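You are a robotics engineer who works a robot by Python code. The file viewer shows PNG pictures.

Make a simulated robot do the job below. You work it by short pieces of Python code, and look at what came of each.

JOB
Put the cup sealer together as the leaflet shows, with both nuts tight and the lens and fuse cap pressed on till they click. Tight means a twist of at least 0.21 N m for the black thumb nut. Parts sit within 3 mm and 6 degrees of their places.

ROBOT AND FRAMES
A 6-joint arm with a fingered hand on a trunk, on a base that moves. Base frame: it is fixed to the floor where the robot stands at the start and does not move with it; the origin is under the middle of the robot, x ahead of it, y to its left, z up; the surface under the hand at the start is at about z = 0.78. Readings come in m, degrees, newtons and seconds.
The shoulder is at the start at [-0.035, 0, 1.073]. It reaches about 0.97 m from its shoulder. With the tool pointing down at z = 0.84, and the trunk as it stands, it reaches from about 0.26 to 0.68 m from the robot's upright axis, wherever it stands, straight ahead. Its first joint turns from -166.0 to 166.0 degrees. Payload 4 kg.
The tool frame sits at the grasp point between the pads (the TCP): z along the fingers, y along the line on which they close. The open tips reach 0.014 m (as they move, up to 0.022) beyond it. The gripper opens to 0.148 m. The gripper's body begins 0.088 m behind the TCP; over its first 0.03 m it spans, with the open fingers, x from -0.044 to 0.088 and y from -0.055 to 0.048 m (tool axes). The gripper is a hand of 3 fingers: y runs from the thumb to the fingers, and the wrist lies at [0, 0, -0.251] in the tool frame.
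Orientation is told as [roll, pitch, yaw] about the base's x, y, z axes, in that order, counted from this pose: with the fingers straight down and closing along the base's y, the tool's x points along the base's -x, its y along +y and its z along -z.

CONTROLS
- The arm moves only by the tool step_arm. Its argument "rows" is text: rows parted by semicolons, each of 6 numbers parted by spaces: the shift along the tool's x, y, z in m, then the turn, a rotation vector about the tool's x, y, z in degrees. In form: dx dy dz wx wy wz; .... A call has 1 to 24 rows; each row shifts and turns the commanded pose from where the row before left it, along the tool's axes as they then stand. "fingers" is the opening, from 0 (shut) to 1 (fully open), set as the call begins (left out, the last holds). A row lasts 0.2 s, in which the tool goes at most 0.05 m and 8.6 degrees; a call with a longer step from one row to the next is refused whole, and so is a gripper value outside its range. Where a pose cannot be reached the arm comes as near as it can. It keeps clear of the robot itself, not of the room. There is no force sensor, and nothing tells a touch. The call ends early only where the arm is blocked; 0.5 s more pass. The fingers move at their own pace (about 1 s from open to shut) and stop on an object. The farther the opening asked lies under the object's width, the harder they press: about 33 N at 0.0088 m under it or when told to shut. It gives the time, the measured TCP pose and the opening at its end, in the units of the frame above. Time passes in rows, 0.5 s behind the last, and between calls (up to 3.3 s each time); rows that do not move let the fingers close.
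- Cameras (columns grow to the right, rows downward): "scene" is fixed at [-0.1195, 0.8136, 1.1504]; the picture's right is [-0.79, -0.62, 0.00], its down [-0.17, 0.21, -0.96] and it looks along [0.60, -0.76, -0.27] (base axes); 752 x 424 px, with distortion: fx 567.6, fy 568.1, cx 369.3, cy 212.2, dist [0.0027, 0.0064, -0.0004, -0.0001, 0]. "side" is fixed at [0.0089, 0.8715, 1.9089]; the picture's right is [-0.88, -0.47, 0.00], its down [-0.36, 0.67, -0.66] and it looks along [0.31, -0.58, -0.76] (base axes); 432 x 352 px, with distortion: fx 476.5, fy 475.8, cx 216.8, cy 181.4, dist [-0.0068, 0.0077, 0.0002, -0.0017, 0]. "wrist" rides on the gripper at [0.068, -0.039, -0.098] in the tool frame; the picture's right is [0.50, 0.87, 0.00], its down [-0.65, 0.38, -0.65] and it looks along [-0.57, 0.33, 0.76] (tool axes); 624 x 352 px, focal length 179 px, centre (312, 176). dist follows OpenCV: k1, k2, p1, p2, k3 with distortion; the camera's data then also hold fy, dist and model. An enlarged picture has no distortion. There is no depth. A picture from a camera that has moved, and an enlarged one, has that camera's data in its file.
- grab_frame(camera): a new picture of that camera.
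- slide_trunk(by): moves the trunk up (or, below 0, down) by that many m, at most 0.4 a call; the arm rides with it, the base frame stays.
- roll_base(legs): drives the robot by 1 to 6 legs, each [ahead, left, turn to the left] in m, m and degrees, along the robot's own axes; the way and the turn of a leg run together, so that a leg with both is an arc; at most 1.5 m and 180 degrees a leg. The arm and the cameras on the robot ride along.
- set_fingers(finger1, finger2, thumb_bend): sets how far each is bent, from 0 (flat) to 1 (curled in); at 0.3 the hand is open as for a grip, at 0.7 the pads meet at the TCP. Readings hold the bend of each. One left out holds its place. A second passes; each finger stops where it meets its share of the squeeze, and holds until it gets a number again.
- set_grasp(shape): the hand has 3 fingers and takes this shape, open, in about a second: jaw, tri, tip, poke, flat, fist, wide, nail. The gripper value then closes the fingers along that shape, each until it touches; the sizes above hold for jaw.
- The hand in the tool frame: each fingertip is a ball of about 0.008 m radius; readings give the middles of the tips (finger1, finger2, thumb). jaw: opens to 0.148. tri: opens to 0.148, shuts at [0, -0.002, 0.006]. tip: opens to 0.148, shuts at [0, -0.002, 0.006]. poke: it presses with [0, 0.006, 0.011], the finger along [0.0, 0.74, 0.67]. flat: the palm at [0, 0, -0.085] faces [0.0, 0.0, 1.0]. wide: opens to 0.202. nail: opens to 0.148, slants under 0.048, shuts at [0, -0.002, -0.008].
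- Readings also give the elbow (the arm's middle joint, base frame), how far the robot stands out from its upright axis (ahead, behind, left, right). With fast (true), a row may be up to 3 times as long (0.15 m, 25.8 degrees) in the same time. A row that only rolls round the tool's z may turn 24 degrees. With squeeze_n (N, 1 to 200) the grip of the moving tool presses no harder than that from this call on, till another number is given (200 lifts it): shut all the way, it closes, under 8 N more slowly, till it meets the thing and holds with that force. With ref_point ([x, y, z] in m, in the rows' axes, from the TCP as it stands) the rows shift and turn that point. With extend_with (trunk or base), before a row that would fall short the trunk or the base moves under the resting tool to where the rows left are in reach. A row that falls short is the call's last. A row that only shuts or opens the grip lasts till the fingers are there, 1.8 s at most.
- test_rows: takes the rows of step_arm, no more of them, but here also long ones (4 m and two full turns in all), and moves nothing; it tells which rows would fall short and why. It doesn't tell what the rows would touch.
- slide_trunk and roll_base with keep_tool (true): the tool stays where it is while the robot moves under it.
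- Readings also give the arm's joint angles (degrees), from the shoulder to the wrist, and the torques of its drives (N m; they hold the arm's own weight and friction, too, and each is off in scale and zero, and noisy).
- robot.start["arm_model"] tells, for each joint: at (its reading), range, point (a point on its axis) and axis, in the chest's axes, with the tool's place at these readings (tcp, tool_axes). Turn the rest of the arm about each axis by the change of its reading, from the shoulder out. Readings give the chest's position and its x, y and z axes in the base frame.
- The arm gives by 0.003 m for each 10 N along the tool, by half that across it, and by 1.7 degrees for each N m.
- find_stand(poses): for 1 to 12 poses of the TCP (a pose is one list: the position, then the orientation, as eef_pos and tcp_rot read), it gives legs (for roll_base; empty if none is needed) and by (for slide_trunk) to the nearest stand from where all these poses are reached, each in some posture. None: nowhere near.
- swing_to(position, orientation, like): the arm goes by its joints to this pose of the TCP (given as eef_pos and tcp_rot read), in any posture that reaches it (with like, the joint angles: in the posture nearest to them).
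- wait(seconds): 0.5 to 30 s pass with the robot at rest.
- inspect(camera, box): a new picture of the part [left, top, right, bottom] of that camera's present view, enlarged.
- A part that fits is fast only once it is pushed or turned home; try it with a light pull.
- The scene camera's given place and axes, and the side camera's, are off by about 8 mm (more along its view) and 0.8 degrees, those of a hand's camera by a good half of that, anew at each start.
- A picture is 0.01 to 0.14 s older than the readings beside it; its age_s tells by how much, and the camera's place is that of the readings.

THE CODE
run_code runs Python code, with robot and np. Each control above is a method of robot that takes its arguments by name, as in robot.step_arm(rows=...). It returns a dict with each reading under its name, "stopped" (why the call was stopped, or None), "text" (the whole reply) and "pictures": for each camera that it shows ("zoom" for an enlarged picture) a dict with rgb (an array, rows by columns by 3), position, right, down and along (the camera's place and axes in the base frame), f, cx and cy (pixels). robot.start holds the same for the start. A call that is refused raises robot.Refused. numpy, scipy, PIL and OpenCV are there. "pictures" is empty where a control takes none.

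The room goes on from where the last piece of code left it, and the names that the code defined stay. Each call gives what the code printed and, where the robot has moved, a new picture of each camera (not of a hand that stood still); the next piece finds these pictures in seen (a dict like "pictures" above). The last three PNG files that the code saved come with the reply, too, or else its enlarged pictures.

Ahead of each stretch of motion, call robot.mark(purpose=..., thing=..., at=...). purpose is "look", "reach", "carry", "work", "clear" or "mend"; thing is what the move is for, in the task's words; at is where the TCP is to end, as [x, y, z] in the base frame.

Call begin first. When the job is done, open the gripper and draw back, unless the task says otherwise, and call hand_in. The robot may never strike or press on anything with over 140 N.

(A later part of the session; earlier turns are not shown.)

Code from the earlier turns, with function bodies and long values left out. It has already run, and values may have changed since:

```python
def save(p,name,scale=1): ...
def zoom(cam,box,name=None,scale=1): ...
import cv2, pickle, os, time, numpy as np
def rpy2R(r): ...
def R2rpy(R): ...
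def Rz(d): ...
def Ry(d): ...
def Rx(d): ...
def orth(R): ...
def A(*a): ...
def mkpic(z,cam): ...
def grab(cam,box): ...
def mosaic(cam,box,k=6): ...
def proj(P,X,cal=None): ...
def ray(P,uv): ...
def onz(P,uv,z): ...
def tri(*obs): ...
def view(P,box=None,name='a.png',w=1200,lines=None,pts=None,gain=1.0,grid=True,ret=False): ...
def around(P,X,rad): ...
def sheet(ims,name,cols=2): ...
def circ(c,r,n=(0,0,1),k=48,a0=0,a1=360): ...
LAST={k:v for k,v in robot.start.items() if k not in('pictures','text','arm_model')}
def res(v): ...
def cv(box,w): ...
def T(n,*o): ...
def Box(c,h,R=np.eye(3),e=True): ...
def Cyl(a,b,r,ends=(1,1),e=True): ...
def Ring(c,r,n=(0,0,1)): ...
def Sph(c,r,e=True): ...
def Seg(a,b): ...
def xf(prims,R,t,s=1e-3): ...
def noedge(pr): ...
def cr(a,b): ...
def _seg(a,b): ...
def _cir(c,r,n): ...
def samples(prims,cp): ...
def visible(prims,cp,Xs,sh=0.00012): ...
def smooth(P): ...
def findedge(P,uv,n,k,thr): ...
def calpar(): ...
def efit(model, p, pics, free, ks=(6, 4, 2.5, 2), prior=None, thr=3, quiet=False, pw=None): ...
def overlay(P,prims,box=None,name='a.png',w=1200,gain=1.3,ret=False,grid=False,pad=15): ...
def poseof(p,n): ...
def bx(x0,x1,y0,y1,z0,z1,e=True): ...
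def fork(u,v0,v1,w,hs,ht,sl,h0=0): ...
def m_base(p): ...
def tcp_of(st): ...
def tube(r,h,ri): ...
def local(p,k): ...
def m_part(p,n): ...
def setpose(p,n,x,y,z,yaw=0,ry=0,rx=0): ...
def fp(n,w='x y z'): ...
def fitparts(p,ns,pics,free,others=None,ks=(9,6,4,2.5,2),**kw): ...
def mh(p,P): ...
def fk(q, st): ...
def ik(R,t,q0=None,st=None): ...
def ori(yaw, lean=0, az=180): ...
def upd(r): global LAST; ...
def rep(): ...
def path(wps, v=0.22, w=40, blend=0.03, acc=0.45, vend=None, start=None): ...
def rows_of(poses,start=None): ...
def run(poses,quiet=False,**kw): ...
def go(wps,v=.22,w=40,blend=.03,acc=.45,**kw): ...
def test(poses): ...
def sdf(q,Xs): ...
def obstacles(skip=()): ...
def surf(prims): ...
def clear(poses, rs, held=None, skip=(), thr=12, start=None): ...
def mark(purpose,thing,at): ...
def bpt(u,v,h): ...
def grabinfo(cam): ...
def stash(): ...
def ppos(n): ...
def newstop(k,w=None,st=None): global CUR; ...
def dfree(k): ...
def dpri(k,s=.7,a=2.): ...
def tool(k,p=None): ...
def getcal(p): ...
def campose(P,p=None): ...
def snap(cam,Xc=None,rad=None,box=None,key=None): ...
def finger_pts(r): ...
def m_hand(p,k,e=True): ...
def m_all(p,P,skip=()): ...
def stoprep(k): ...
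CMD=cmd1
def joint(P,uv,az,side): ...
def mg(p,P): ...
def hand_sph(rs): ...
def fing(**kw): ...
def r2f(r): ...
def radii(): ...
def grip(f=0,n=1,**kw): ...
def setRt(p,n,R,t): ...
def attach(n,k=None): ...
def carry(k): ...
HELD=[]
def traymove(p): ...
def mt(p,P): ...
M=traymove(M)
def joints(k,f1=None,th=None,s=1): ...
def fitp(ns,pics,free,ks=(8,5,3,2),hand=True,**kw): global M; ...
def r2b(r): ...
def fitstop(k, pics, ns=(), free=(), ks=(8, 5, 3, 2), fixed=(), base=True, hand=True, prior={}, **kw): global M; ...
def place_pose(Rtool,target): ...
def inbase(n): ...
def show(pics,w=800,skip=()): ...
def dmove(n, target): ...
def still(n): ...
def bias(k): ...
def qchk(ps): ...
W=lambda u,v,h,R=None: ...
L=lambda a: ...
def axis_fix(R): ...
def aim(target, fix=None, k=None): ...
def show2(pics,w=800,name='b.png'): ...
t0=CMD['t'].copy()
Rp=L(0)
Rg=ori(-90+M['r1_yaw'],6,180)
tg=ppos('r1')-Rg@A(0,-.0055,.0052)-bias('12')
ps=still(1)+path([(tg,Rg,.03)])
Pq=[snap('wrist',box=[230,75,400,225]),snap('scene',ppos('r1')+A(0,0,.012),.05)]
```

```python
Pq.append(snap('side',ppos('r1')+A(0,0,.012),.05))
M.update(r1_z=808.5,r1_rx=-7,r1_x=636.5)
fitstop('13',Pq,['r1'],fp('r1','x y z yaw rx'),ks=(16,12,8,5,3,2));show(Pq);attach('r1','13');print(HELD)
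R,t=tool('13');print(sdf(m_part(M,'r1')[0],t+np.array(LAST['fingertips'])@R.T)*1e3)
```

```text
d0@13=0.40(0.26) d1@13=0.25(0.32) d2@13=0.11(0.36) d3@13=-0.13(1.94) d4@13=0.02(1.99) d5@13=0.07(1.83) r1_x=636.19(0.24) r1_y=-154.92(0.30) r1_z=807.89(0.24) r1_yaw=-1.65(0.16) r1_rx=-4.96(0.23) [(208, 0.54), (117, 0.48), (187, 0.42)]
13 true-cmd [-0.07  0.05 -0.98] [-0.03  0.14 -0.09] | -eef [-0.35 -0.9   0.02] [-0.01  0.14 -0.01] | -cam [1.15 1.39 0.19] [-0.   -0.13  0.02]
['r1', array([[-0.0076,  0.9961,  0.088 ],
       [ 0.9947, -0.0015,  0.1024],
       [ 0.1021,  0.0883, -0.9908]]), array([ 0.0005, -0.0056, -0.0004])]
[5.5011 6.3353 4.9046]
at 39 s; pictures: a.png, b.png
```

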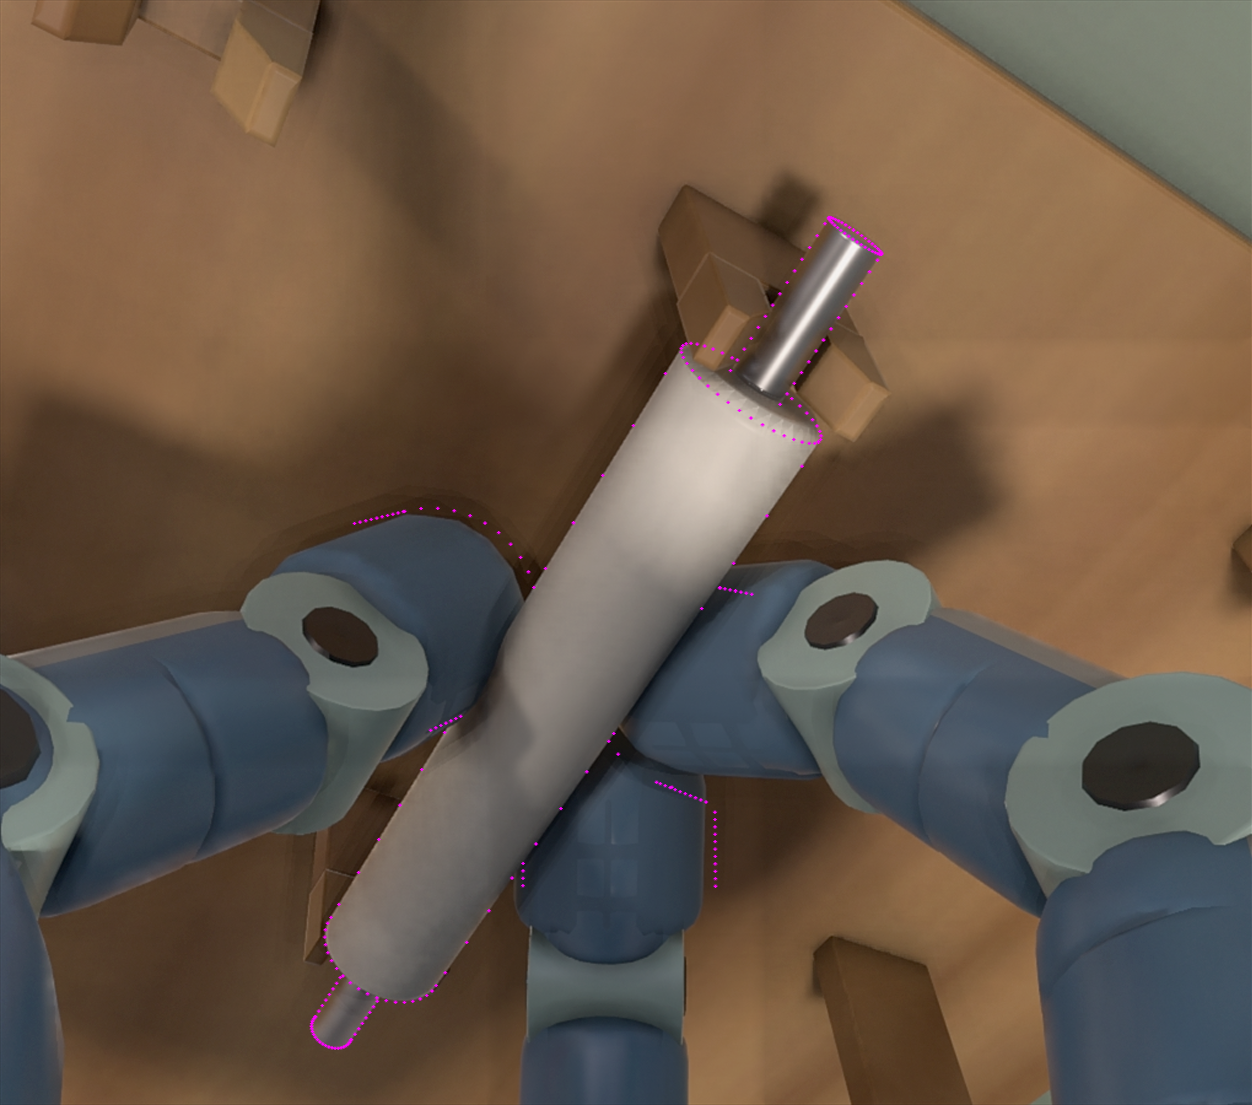

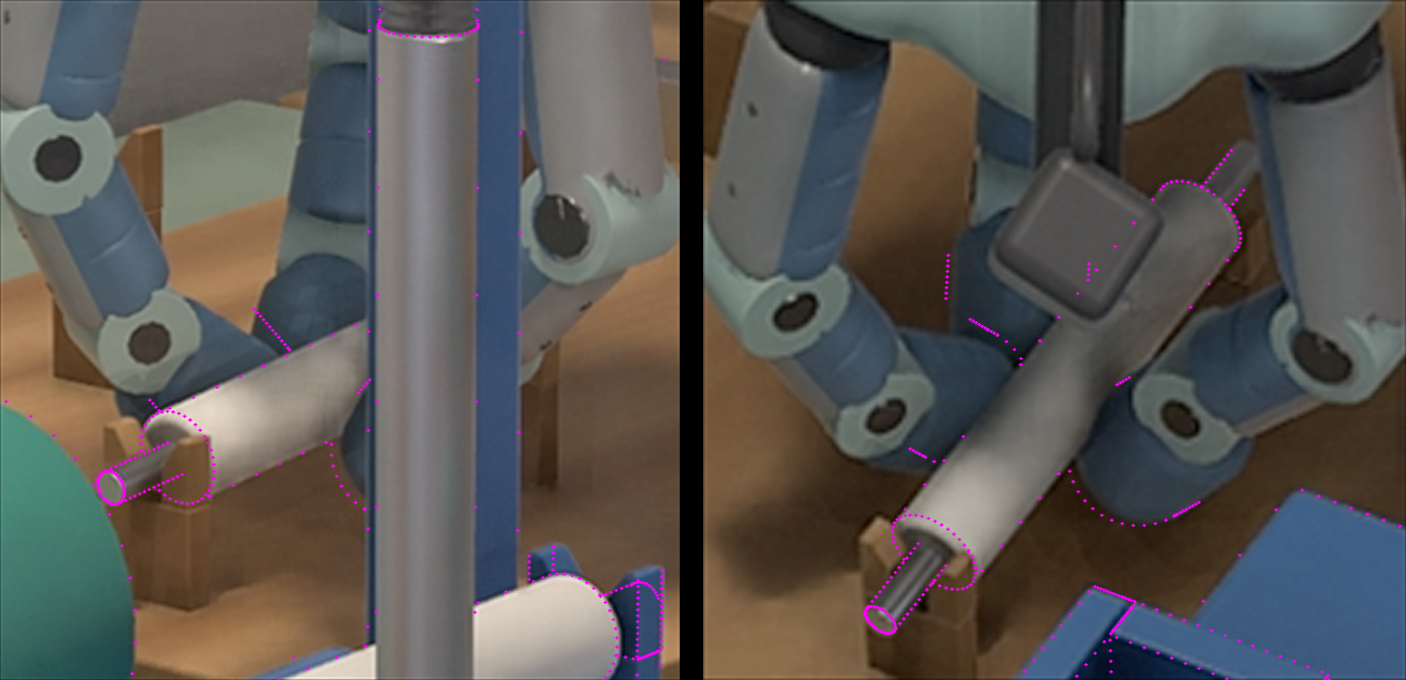

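```python
t0=CMD['t'].copy();BIAS=A(-.001,0,.001);Rp=axis_fix(L(0))
ps=path([(t0+A(0,0,.04),None,.1),(W(170,-225,135,L(6)),L(6)),(W(-70,-170,130),Rp),(W(-74,-20,110),Rp),(W(-71.9,0,74),Rp,.1)],blend=.05)
clear(ps,(10,10,17),HELD,thr=15);qchk(ps)
mark('carry','second roller',W(-71.9,0,54.7));run(ps)
newstop('14');carry('14')
Pq=[snap('wrist',box=[215,60,420,235]),snap('scene',bpt(-72,0,65),.055),snap('side',bpt(-72,0,65),.06)]
fitstop('14',Pq,['r1'],fp('r1','x y z yaw rx'),ks=(14,8,5,3,2));show(Pq);attach('r1','14');print(HELD);inbase('r1')
```

```text
rows 18 near: ['base27/HELD 8.2 @18.0', 'base67/HELD 8.2 @18.0', 'base26/HELD 8.6 @18.0', 'base66/HELD 8.6 @18.0', 'table/pad270 9.5 @0.5', 'base25/HELD 14.0 @18.0', 'base65/HELD 14.0 @18.0']
q min [ -9.  -8.  -0.  53.   4.  44. -24.   0.] max [ 19.  45.   0. 127.  10.  67.   6.   0.] max step [8. 6. 0. 9. 2. 3. 8. 0.]
t=42.5 tcp [323.   76.5 871.2] err [-0.55  0.6  -0.06] [ 0.04  0.2  -0.2 ] gap 0.0153 bend [0.67, 0.67, 0.66] stopped None
  tips [[11.9, 7.4, 6.2], [-11.3, 7.4, 5.3], [-0.3, -14.6, 6.6]] q [-9.7, -3.2, 0.0, 126.8, 4.3, 44.1, 6.5] tau [1.99, -12.3, 0.32, -4.38, 0.27, -0.04, -0.08] trunk [-0.125, 0.192]
d0@14=-0.22(0.09) d1@14=0.38(0.09) d2@14=-0.02(0.15) d3@14=-1.23(1.15) d4@14=-0.25(1.16) d5@14=1.09(0.68) r1_x=316.50(0.20) r1_y=76.36(0.32) r1_z=872.08(0.29) r1_yaw=1.89(0.22) r1_rx=1.23(0.24) [(597, 0.65), (89, 0.83), (155, 0.65)]
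14 true-cmd [-0.91  0.25 -0.49] [-0.04  0.18 -0.12] | -eef [-0.36 -0.35 -0.42] [-0.08 -0.02  0.08] | -cam [-0.07  1.12  0.39] [-0.06 -0.01  0.04]
['r1', array([[ 0.0238,  0.9973,  0.0691],
       [ 0.9942, -0.0308,  0.1033],
       [ 0.1051,  0.0663, -0.9922]]), array([ 0.0003, -0.0061, -0.0013])]
r1 in base [-72.39   0.06  73.34] yaw,ry,rx [1.69 6.07 1.23]
at 43 s; pictures: scene, wrist, side, a.png, b.png
```

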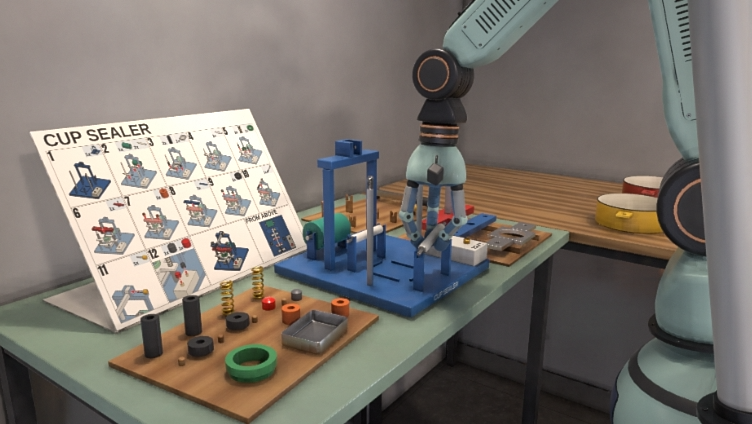

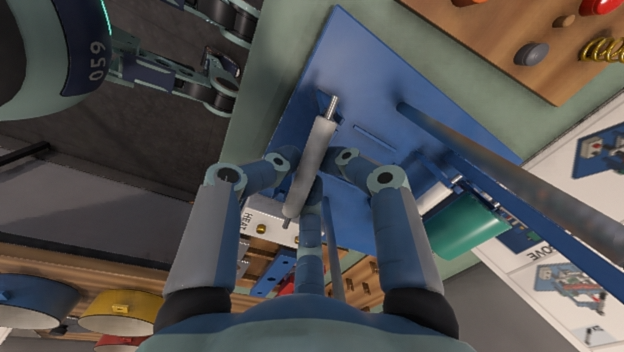

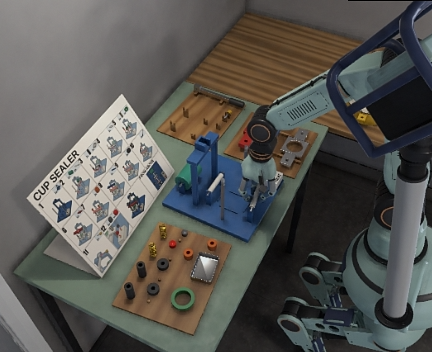

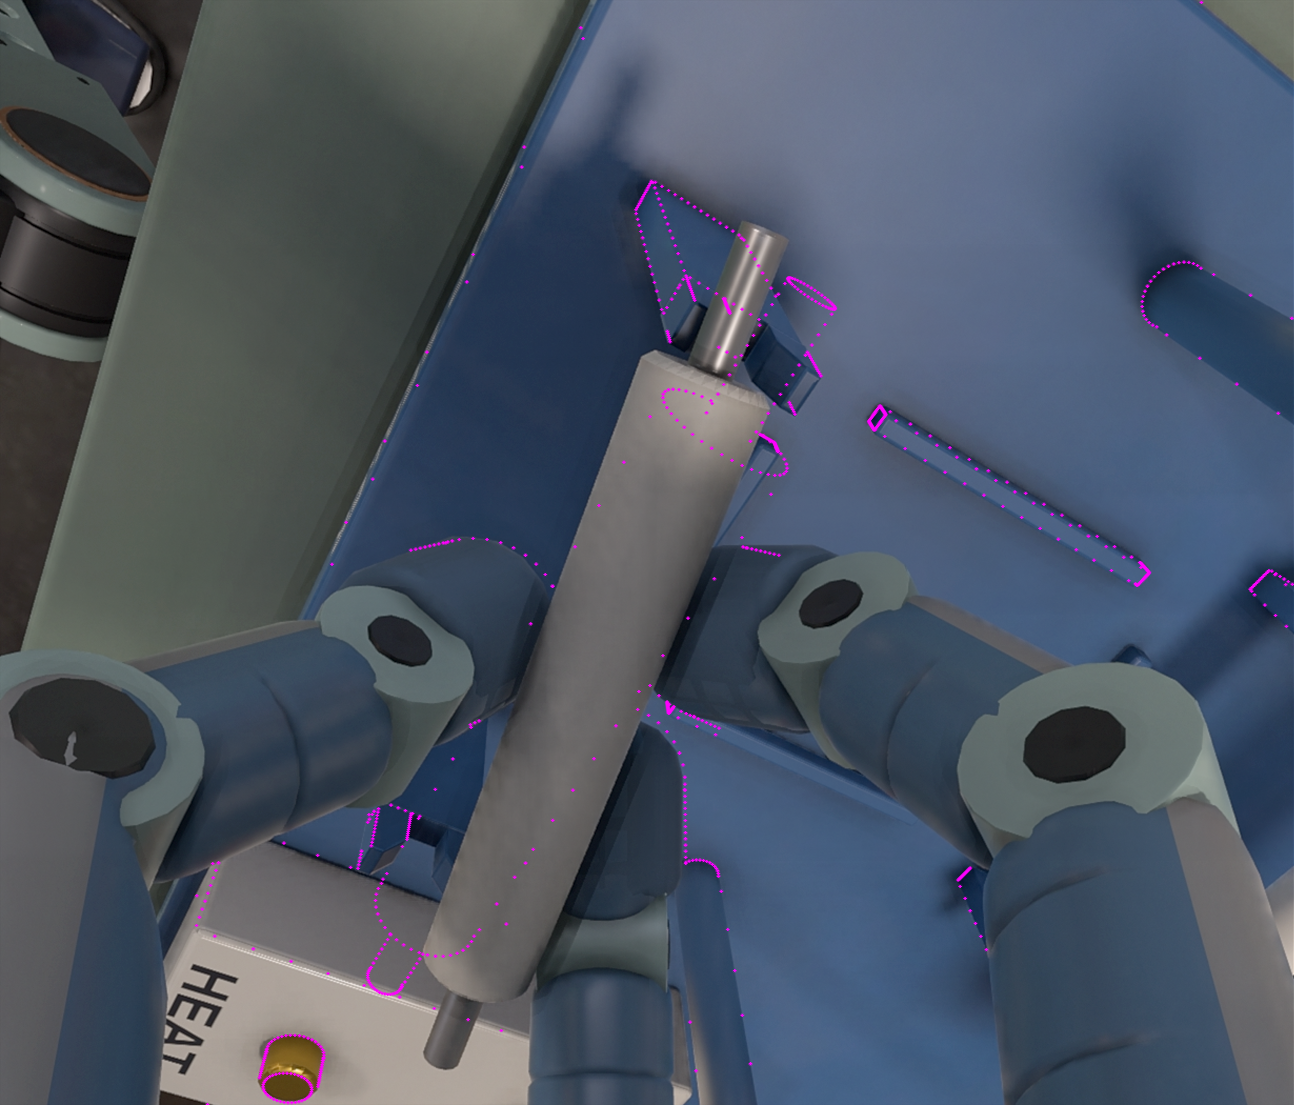

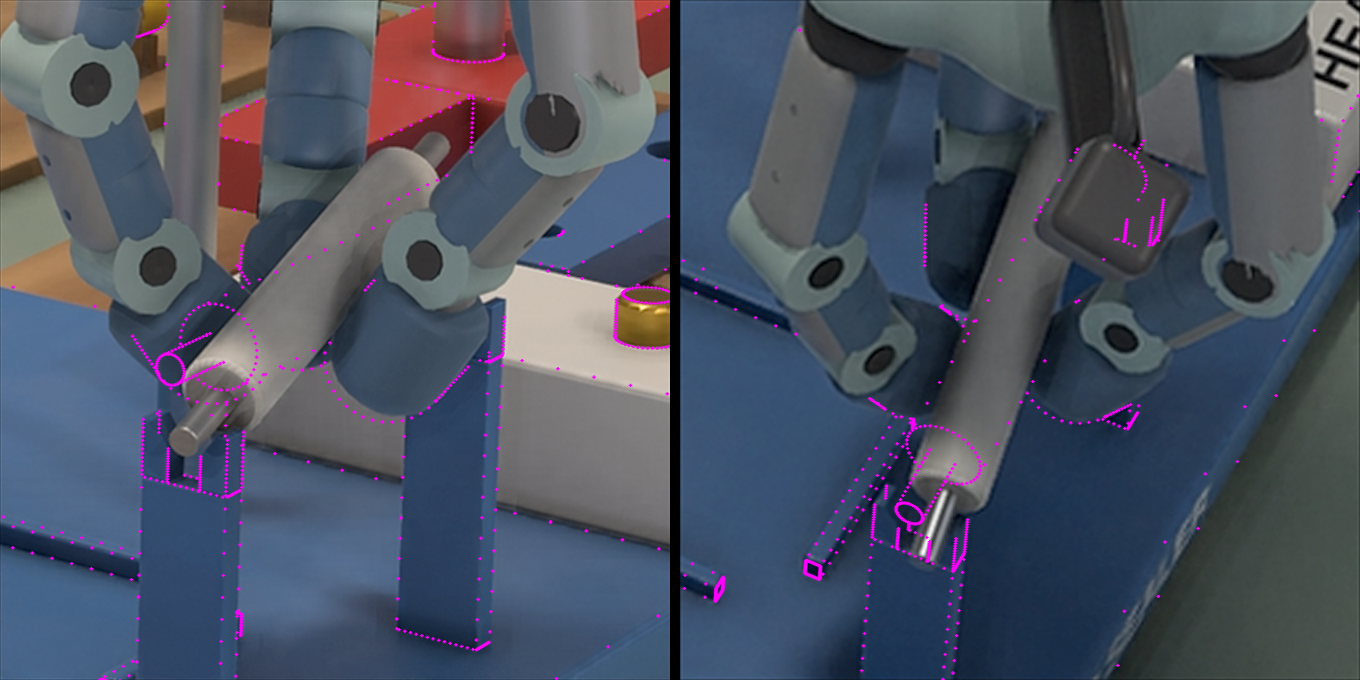

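```python
def disp(P,w): 
    H,W_=P['rgb'].shape[:2];return cv([0,0,W_,H],w)
cw,cs,ci=disp(Pq[0],1300),disp(Pq[1],800),disp(Pq[2],800)
a=T('near',(Pq[0],cw(764,232)),(Pq[1],cs(183,440)),(Pq[2],ci(922-680,557)));b=T('far',(Pq[0],cw(443,1057)),(Pq[1],cs(438,143)))
def fromends(n,a,b):
    d=(a-b)/np.linalg.norm(a-b);setpose(M,n,*((a+b)*500),np.degrees(np.arctan2(-d[0],d[1])),0,np.degrees(np.arcsin(d[2])))
fromends('r1',a,b)
fitstop('14',Pq,['r1'],fp('r1','x y z yaw rx'),ks=(8,5,3,2));show(Pq);attach('r1','14');print(HELD);inbase('r1')
Rb,tb=poseof(M,'base');R,t=poseof(M,'r1')
for y in(52,41.5,37,-37,-41.5,-52): print(y,Rb.T@(t+R@A(0,y,0)*1e-3-tb)*1e3)
```

```text
near [0.3113 0.1289 0.8628] [np.float64(0.46), np.float64(0.33), np.float64(0.61)]
far [0.3257 0.029  0.8845] [np.float64(0.28), np.float64(0.28)]
d0@14=-0.08(0.08) d1@14=0.34(0.08) d2@14=0.05(0.13) d3@14=-0.71(1.09) d4@14=0.92(1.07) d5@14=0.71(0.64) r1_x=318.56(0.09) r1_y=79.17(0.11) r1_z=873.34(0.10) r1_yaw=8.29(0.08) r1_rx=-12.26(0.13) [(800, 0.7), (199, 0.27), (196, 0.48)]
14 true-cmd [-0.78  0.21 -0.42] [-0.01  0.24 -0.14] | -eef [-0.23 -0.4  -0.36] [-0.05  0.05  0.06] | -cam [0.06 1.07 0.45] [-0.03  0.06  0.02]
['r1', array([[ 0.1445,  0.9444,  0.2954],
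       [ 0.9895, -0.1404, -0.0349],
       [ 0.0085,  0.2973, -0.9547]]), array([ 0.0033, -0.0042, -0.0022])]
r1 in base [-70.32   2.85  74.6 ] yaw,ry,rx [  8.09   0.   -12.26]
52 [-77.472   53.1583  63.5593]
41.5 [-76.0282  42.9999  65.789 ]
37 [-75.4094  38.6462  66.7446]
-37 [-65.2337 -32.9465  82.4586]
-41.5 [-64.6149 -37.3001  83.4142]
-52 [-63.1711 -47.4586  85.6439]
at 43 s; pictures: a.png, b.png
```

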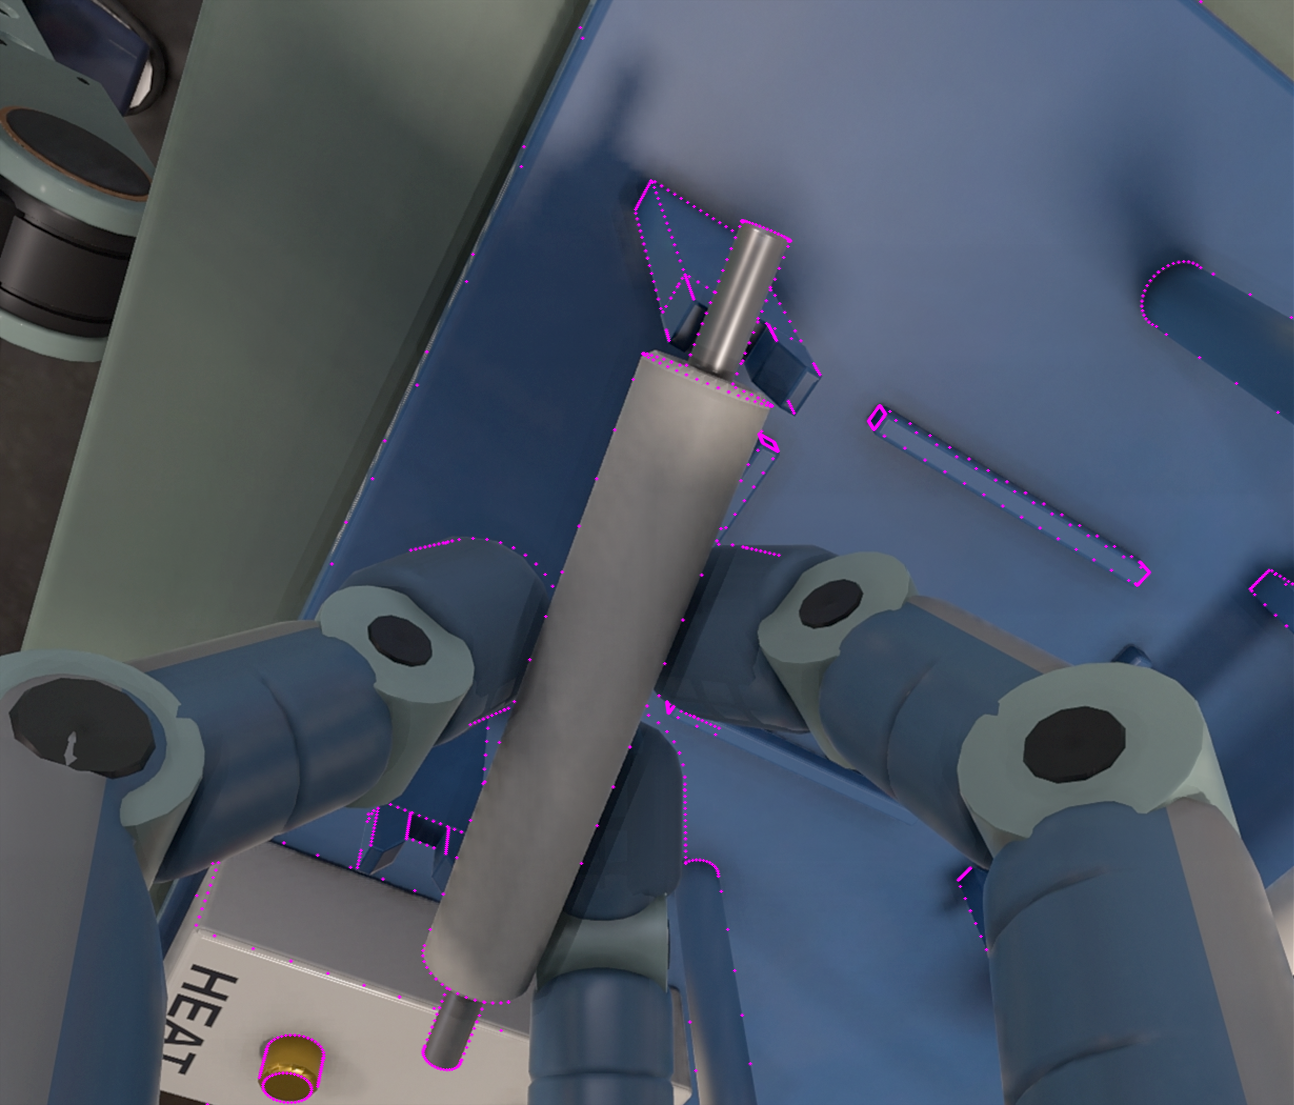

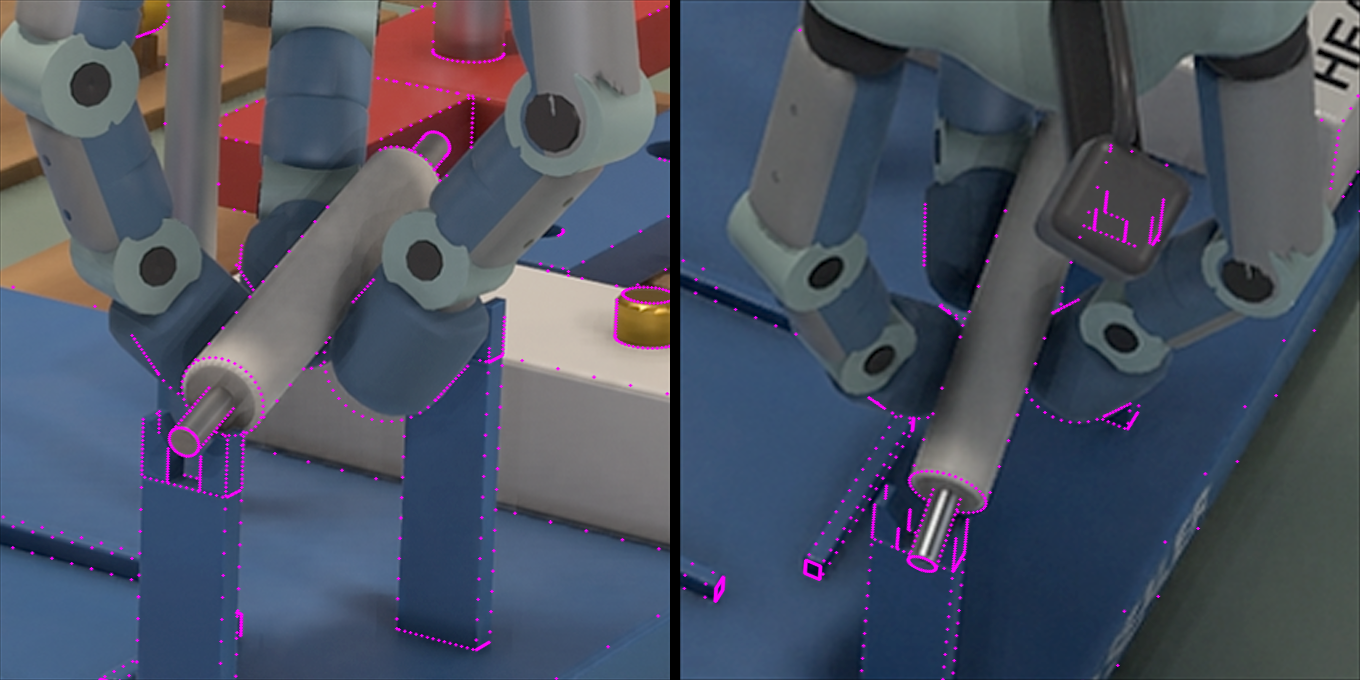

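```python
fx=lambda R:Rz(-7.5)@Rx(5)@R
mark('mend','second roller',aim((-71.9,0.2,63),fx)[0])
go([aim((-71.9,0.2,75),fx)+(.03,),aim((-71.9,0.2,63),fx)+(.025,)],blend=.003,w=20,v=.05)
newstop('15');carry('15')
Pq=[snap('wrist',box=[215,60,420,235]),snap('scene',bpt(-72,0,60),.055),snap('side',bpt(-72,0,60),.06)]
fitstop('15',Pq,['r1'],fp('r1','x y z yaw rx'),ks=(14,8,5,3,2));show(Pq);attach('r1','15');inbase('r1')
```

```text
t=44.3 tcp [321.8  73.9 859.6] err [0.23 0.96 0.19] [-0.16  0.03 -0.12] gap 0.0148 bend [0.67, 0.66, 0.66] stopped None
  tips [[12.7, 7.9, 5.6], [-12.9, 7.7, 6.1], [-0.3, -14.6, 6.6]] q [-5.5, -2.9, 0.0, 129.5, 13.3, 40.2, 2.7] tau [1.83, -11.88, 0.49, -4.07, 0.29, -0.04, -0.05] trunk [-0.125, 0.192]
d0@15=-0.12(0.08) d1@15=-0.13(0.08) d2@15=-0.22(0.14) d3@15=0.51(1.24) d4@15=0.58(1.18) d5@15=2.35(0.65) r1_x=317.69(0.10) r1_y=75.79(0.10) r1_z=861.50(0.12) r1_yaw=0.65(0.10) r1_rx=-6.47(0.15) [(797, 0.72), (153, 0.35), (181, 0.41)]
15 true-cmd [-0.21 -0.42 -0.65] [-0.1   0.05  0.04] | -eef [-0.44 -1.38 -0.84] [0.06 0.02 0.16] | -cam [0.19 1.13 0.4 ] [-0.    0.04  0.1 ]
r1 in base [-71.21  -0.52  62.76] yaw,ry,rx [ 0.44 -0.96 -6.47]
at 44 s; pictures: scene, wrist, side, a.png, b.png
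```

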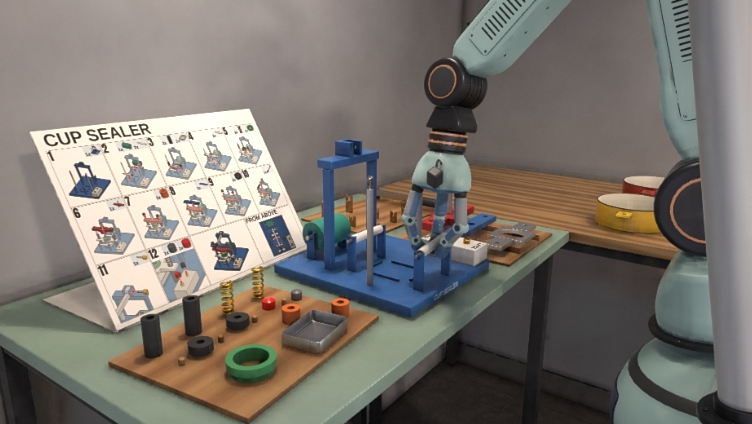

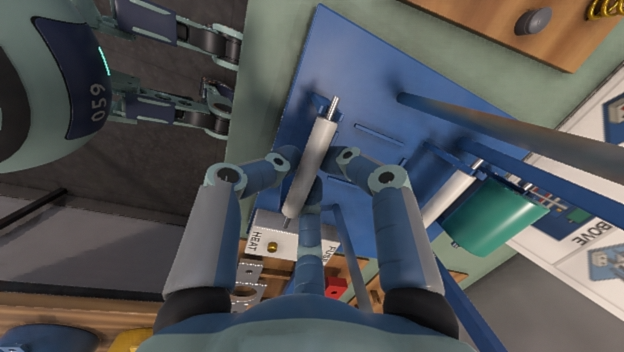

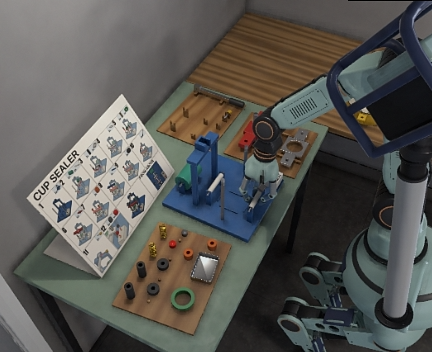

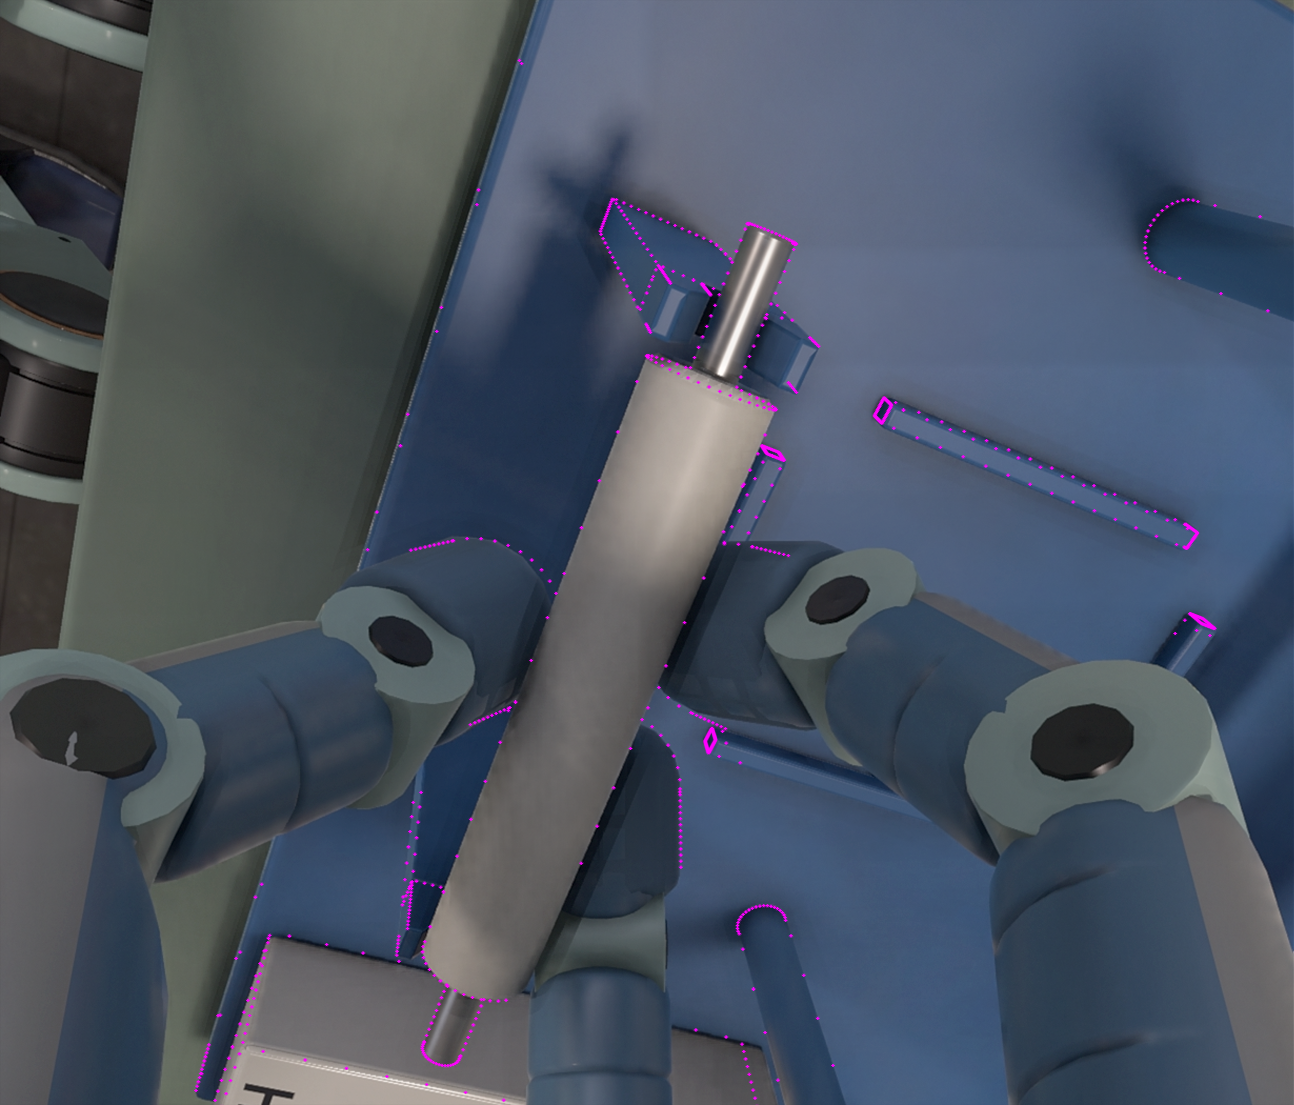

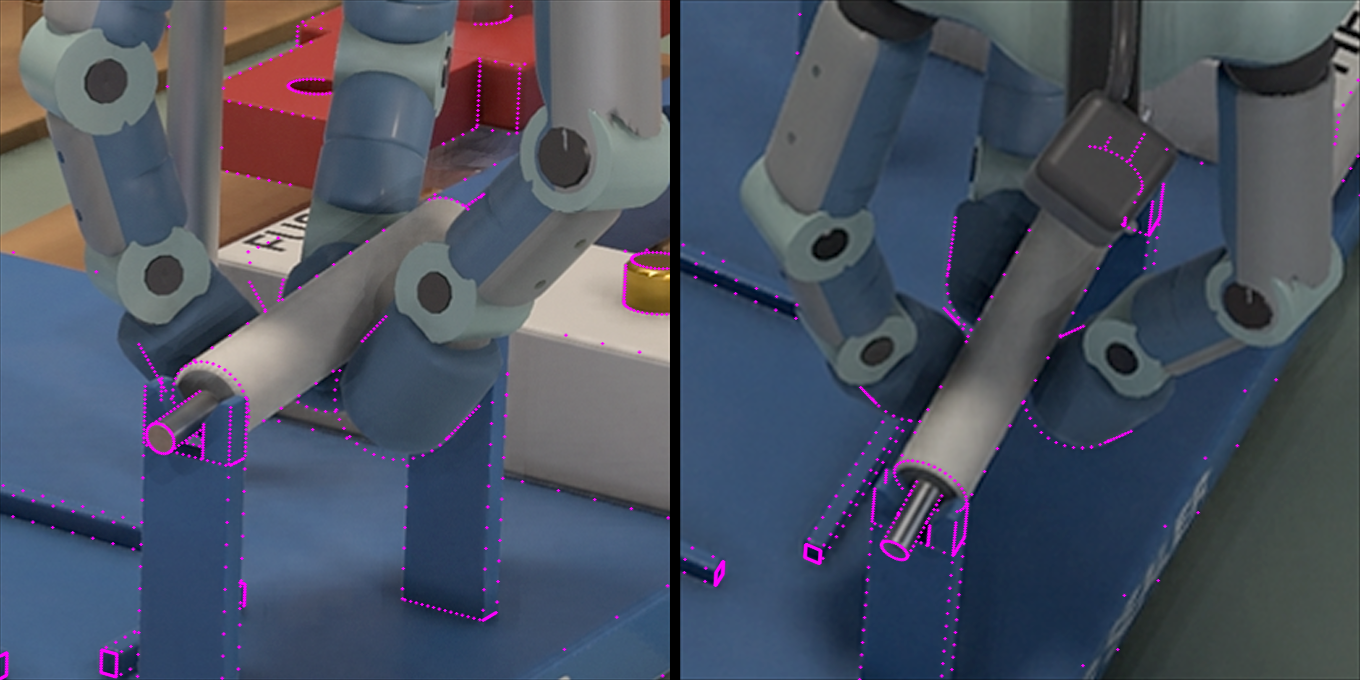

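```python
fx=lambda R:Rz(-.4)@Rx(5)@R
go([aim((-71.9,0.0,54.6),fx)+(.02,)],w=15,v=.05)
newstop('16');carry('16')
Pq=[snap('wrist',box=[215,60,420,235]),snap('scene',bpt(-72,0,55),.055),snap('side',bpt(-72,0,55),.06)]
fitstop('16',Pq,['r1'],fp('r1','x y z yaw rx'),ks=(12,8,5,3,2));show2(Pq,600);attach('r1','16');inbase('r1')
```

```text
t=45.6 tcp [320.5  73.8 851.1] err [-0.36  0.11  0.13] [ 0.06 -0.16  0.08] gap 0.0148 bend [0.67, 0.67, 0.66] stopped None
  tips [[12.7, 7.9, 5.6], [-12.2, 7.0, 5.8], [-0.3, -14.6, 6.6]] q [-1.7, -1.8, 0.0, 130.9, 23.5, 39.4, -8.8] tau [1.65, -11.64, 0.19, -3.44, 0.37, 0.18, -0.05] trunk [-0.125, 0.192]
d0@16=0.78(0.07) d1@16=-0.05(0.06) d2@16=-0.33(0.14) d3@16=0.02(1.19) d4@16=0.36(1.24) d5@16=0.78(0.82) r1_x=316.83(0.09) r1_y=76.59(0.09) r1_z=853.51(0.12) r1_yaw=-0.13(0.10) r1_rx=0.07(0.14) [(781, 0.72), (142, 0.35), (167, 0.52)]
16 true-cmd [-0.37 -0.1  -1.  ] [ 0.09 -0.14  0.08] | -eef [-0.01 -0.22 -1.13] [ 0.03  0.02 -0.01] | -cam [1.57 0.11 0.48] [-0.03  0.02  0.09]
r1 in base [-72.06   0.28  54.77] yaw,ry,rx [-0.33 -1.22  0.07]
at 46 s; pictures: scene, wrist, side, b.png
```

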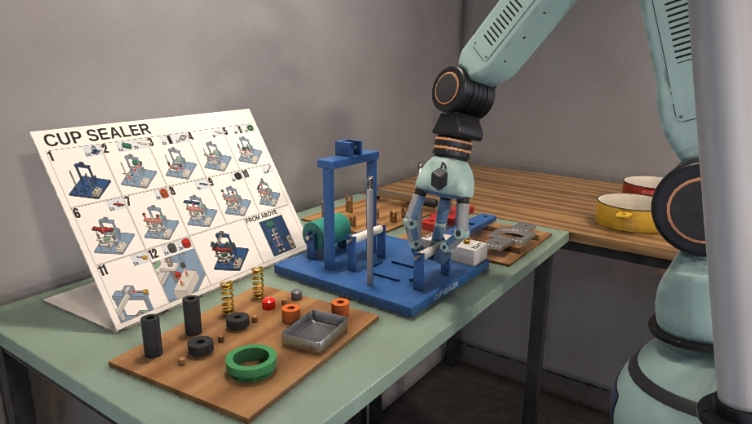

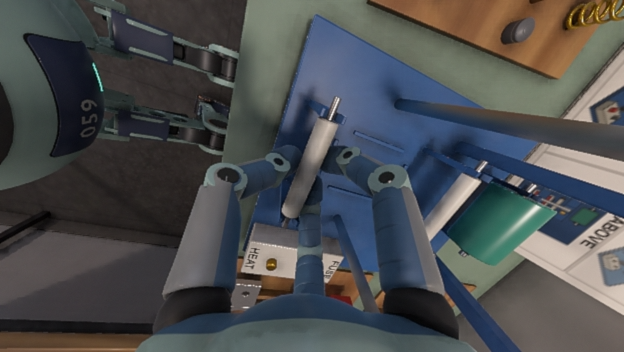

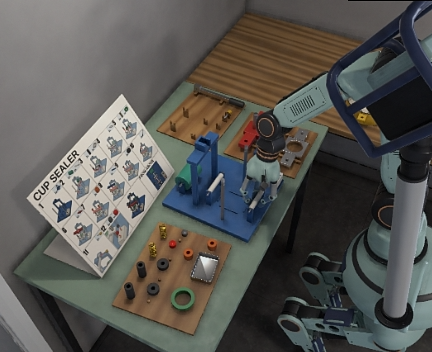

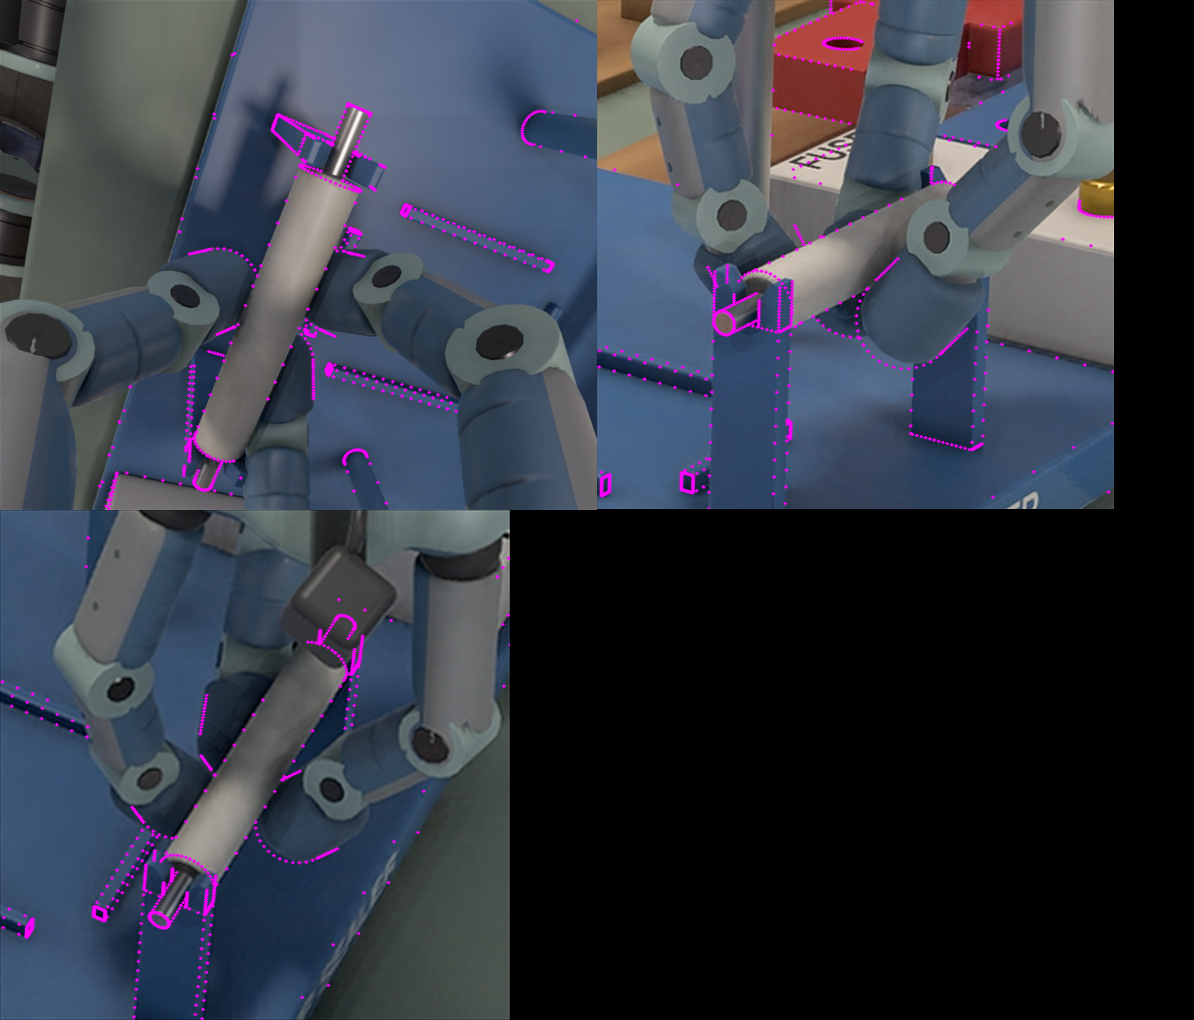

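```python
for n in('lens','cap','pan','sprA','sprB'):
    for k,d in zip('xyz',(-.45,-.2,.3)): M[n+'_'+k]+=d
M['pan_z']=786.5
pm=A(42.4*.5*.866,-42.4*.25,6)*1e-3
def pan_grasp(center,azt,lean=26): # azt: azimuth of the third finger
    R=ori(azt-30,lean,azt+180);return center+A(0,0,.014)-R@pm,R
tg,Rg=pan_grasp(ppos('pan'),M['pan_yaw']-90)
t0=CMD['t'].copy();R=CMD['R'].copy()
ps=still(2)+path([(t0+A(0,0,.04),None,.1),(bpt(-85,60,125),ori(-100,0)),(bpt(-80,160,115),ori(-105,15,102)),(tg-Rg@A(0,0,.075),Rg),(tg-Rg@A(0,0,.04),Rg,.12)],blend=.035)
clear(ps[:6],30,thr=14);clear(ps[6:],48,thr=20,start=ps[5]);qchk(ps)
clear(path([(tg,Rg)],start=ps[-1]),(48,8,48),start=ps[-1])
tp,Rp=pan_grasp(bpt(0,0,0),M['base_yaw'])
H=['pan',Rg.T@poseof(M,'pan')[0],Rg.T@(ppos('pan')-tg)]
pp=path([(tp+A(-.006,0,.075),Rp),(tp+A(0,0,.02),Rp),(tp,Rp)],start=(tp+A(-.02,0,.2),Rp))
clear(pp,(47,8,47),H,start=pp[0],thr=16);print(ik(Rp,tp))
```

```text
rows 6 near: ['r1/pad150 -0.4 @3.5', 'base65/pad150 -0.2 @0.5', 'base67/pad150 -0.2 @2.5', 'base66/pad150 10.5 @2.5', 'base25/pad30 12.0 @2.0', 'base27/pad30 12.0 @2.5']
rows 8 near: []
q min [-52.  -8.  -0.  87. -30.  40.  -9.   0.] max [ -1.  29.   0. 131.  23.  78.  83.   0.] max step [11.  8.  0.  9. 12.  5. 20.  0.]
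rows 3 near: ['pan/pad150 -1.3 @3.0', 'table/pad30 2.0 @3.0', 'slA/pad30 9.1 @3.0']
rows 7 near: ['base86/HELD 0.5 @7.0', 'base86/pad30 1.7 @7.0', 'base37/pad30 2.0 @7.0', 'base77/pad270 2.0 @7.0', 'base37/HELD 2.6 @7.0', 'base77/HELD 2.6 @7.0', 'base38/HELD 2.9 @7.0', 'base78/HELD 2.9 @7.0', 'r2/mid150 8.2 @7.0', 'base0/pad30 11.8 @6.0', 'base40/pad270 11.8 @6.0', 'table/HELD 13.2 @7.0']
(array([-13.7608,   2.603 ,   0.    , 134.7445, -56.3839,   9.9904,   6.7384]), np.float64(0.00023695133738129022))
at 46 s; pictures: none, as the robot has not moved
```

```python
tg,Rg=pan_grasp(ppos('pan'),M['pan_yaw']-90,24)
b=bias('16')
for rr in(24,26,28):
    ps=still(1)+path([(t0+A(.0015,.003,0),Rz(4)@R,.02),(t0+A(.002,.006,.04),Rz(5)@R,.08),(bpt(-85,60,125),ori(-100,0)),(bpt(-80,160,115),ori(-105,15,102)),(tg-Rg@A(0,0,.075),Rg),(tg-Rg@A(0,0,.04),Rg,.12)],blend=[.002,.03,.035,.035,.035])
    clear([(p[0]+b,p[1]) for p in ps[1:7]],rr,thr=9,start=(ps[1][0]+b,ps[1][1]))
print([((p[0]-t0)*1e3).round(1) for p in ps[:7]])
```

```text
rows 6 near: ['base67/pad150 -0.6 @0.5', 'base65/pad150 -0.2 @1.0', 'r1/pad150 0.0 @0.5']
rows 6 near: ['base65/pad150 -0.3 @1.0', 'base67/pad150 -0.2 @1.0', 'r1/pad150 0.8 @1.0']
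rows 6 near: ['base65/pad150 -0.1 @0.5', 'base67/pad150 0.0 @0.5', 'r1/pad150 1.5 @1.0', 'base25/pad30 8.7 @6.0', 'base27/pad30 8.7 @6.0']
[array([0., 0., 0.]), array([0.3, 0.5, 0. ]), array([0.5, 1.1, 0. ]), array([0.8, 1.6, 0. ]), array([1.1, 2.1, 0. ]), array([1.3, 2.7, 0. ]), array([1.5, 3.2, 2.7])]
at 46 s; pictures: none, as the robot has not moved
```

```python
ps=[(t0+A(.0007,.004,0),Rz(2)@Rx(-3)@R),(t0+A(.0015,.007,0),Rz(4)@Rx(-6)@R)]
ps+=path([(t0+A(.002,.008,.04),Rz(5)@Rx(-10)@R,.08),(bpt(-85,60,125),ori(-100,0)),(bpt(-80,160,115),ori(-105,15,102)),(tg-Rg@A(0,0,.075),Rg),(tg-Rg@A(0,0,.04),Rg,.12)],blend=.035,start=ps[-1])
for i,rr in((0,20),(0,26),(1,26)): clear([(ps[i][0]+b,ps[i][1])],rr,thr=9,start=(ps[i][0]+b,ps[i][1]))
clear([(p[0]+b,p[1]) for p in ps[2:]],26,thr=12,start=(ps[1][0]+b,ps[1][1]))
```

```text
rows 1 near: ['r1/pad150 -0.6 @0.5', 'base67/pad150 2.5 @1.0', 'base65/pad150 3.6 @0.5']
rows 1 near: ['r1/pad150 1.7 @1.0', 'base67/pad150 1.9 @1.0', 'base65/pad150 2.5 @0.5', 'base25/pad30 9.0 @1.0']
rows 1 near: ['r1/pad150 3.1 @1.0', 'base67/pad150 5.4 @0.5', 'base65/pad150 6.5 @1.0', 'base25/pad30 6.6 @1.0', 'base27/pad30 6.9 @1.0']
rows 12 near: ['r1/pad150 0.9 @1.0', 'base27/pad30 6.4 @1.0', 'base25/pad30 6.5 @0.5', 'base67/pad150 6.7 @0.5', 'base65/pad150 8.3 @0.5']
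at 46 s; pictures: none, as the robot has not moved
```

```python
ps=[(t0+A(.001,.004,0),Rz(2)@Rx(-3)@R),(t0+A(.003,.007,0),Rz(4)@Rx(-6)@R)]
ps+=path([(t0+A(.004,.008,.04),Rz(5)@Rx(-10)@R,.08),(bpt(-85,60,125),ori(-100,0)),(bpt(-80,160,115),ori(-105,15,102)),(tg-Rg@A(0,0,.075),Rg),(tg-Rg@A(0,0,.04),Rg,.12)],blend=.035,start=ps[-1])
mark('clear','second roller',bpt(-85,60,125));run(ps[:7],fingers=r2f(28),quiet=True)
mark('reach','drip pan',tg);run(ps[7:],fingers=r2f(48),quiet=True)
fing(finger2=0.7)
newstop('17')
Pq=[snap('wrist',box=[190,30,440,235]),snap('scene',ppos('pan')+A(0,0,.025),.07),snap('side',ppos('pan')+A(0,0,.025),.07)]
fitstop('17',Pq,['pan'],fp('pan','x y yaw a b h'),ks=(10,8,5,3,2),fixed=['slA','slB']);show(Pq)
```

```text
t=50.5 tcp [356.3 308.1 851. ] err [ 1.54 -0.16 -0.15] [ 0.17  0.09 -0.03] gap 0.0678 bend [0.48, 0.54, 0.49] stopped None
  tips [[41.6, 23.9, 5.8], [-31.7, 18.1, 8.5], [0.3, -47.5, 6.0]] q [-50.2, 28.1, 0.0, 90.8, -29.0, 72.0, 82.5] tau [-1.19, -19.96, 0.34, -4.73, -0.11, 0.3, -0.04] trunk [-0.125, 0.192]
d0@17=-1.28(0.11) d1@17=0.23(0.14) d2@17=0.28(0.14) d3@17=0.13(0.60) d4@17=0.21(0.86) d5@17=0.99(0.44) pan_x=354.45(0.15) pan_y=309.28(0.24) pan_yaw=12.06(0.22) pan_a=28.69(0.10) pan_b=39.58(0.16) pan_h=17.89(0.16) [(1680, 0.47), (104, 0.42), (47, 0.68)]
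17 true-cmd [-0.68 -0.12 -0.32] [0.19 0.07 0.04] | -eef [-2.22  0.04 -0.17] [ 0.03 -0.02  0.07] | -cam [-0.33  0.42  0.73] [-0.01  0.04  0.04]
at 50 s; pictures: scene, wrist, side, a.png, b.png
```

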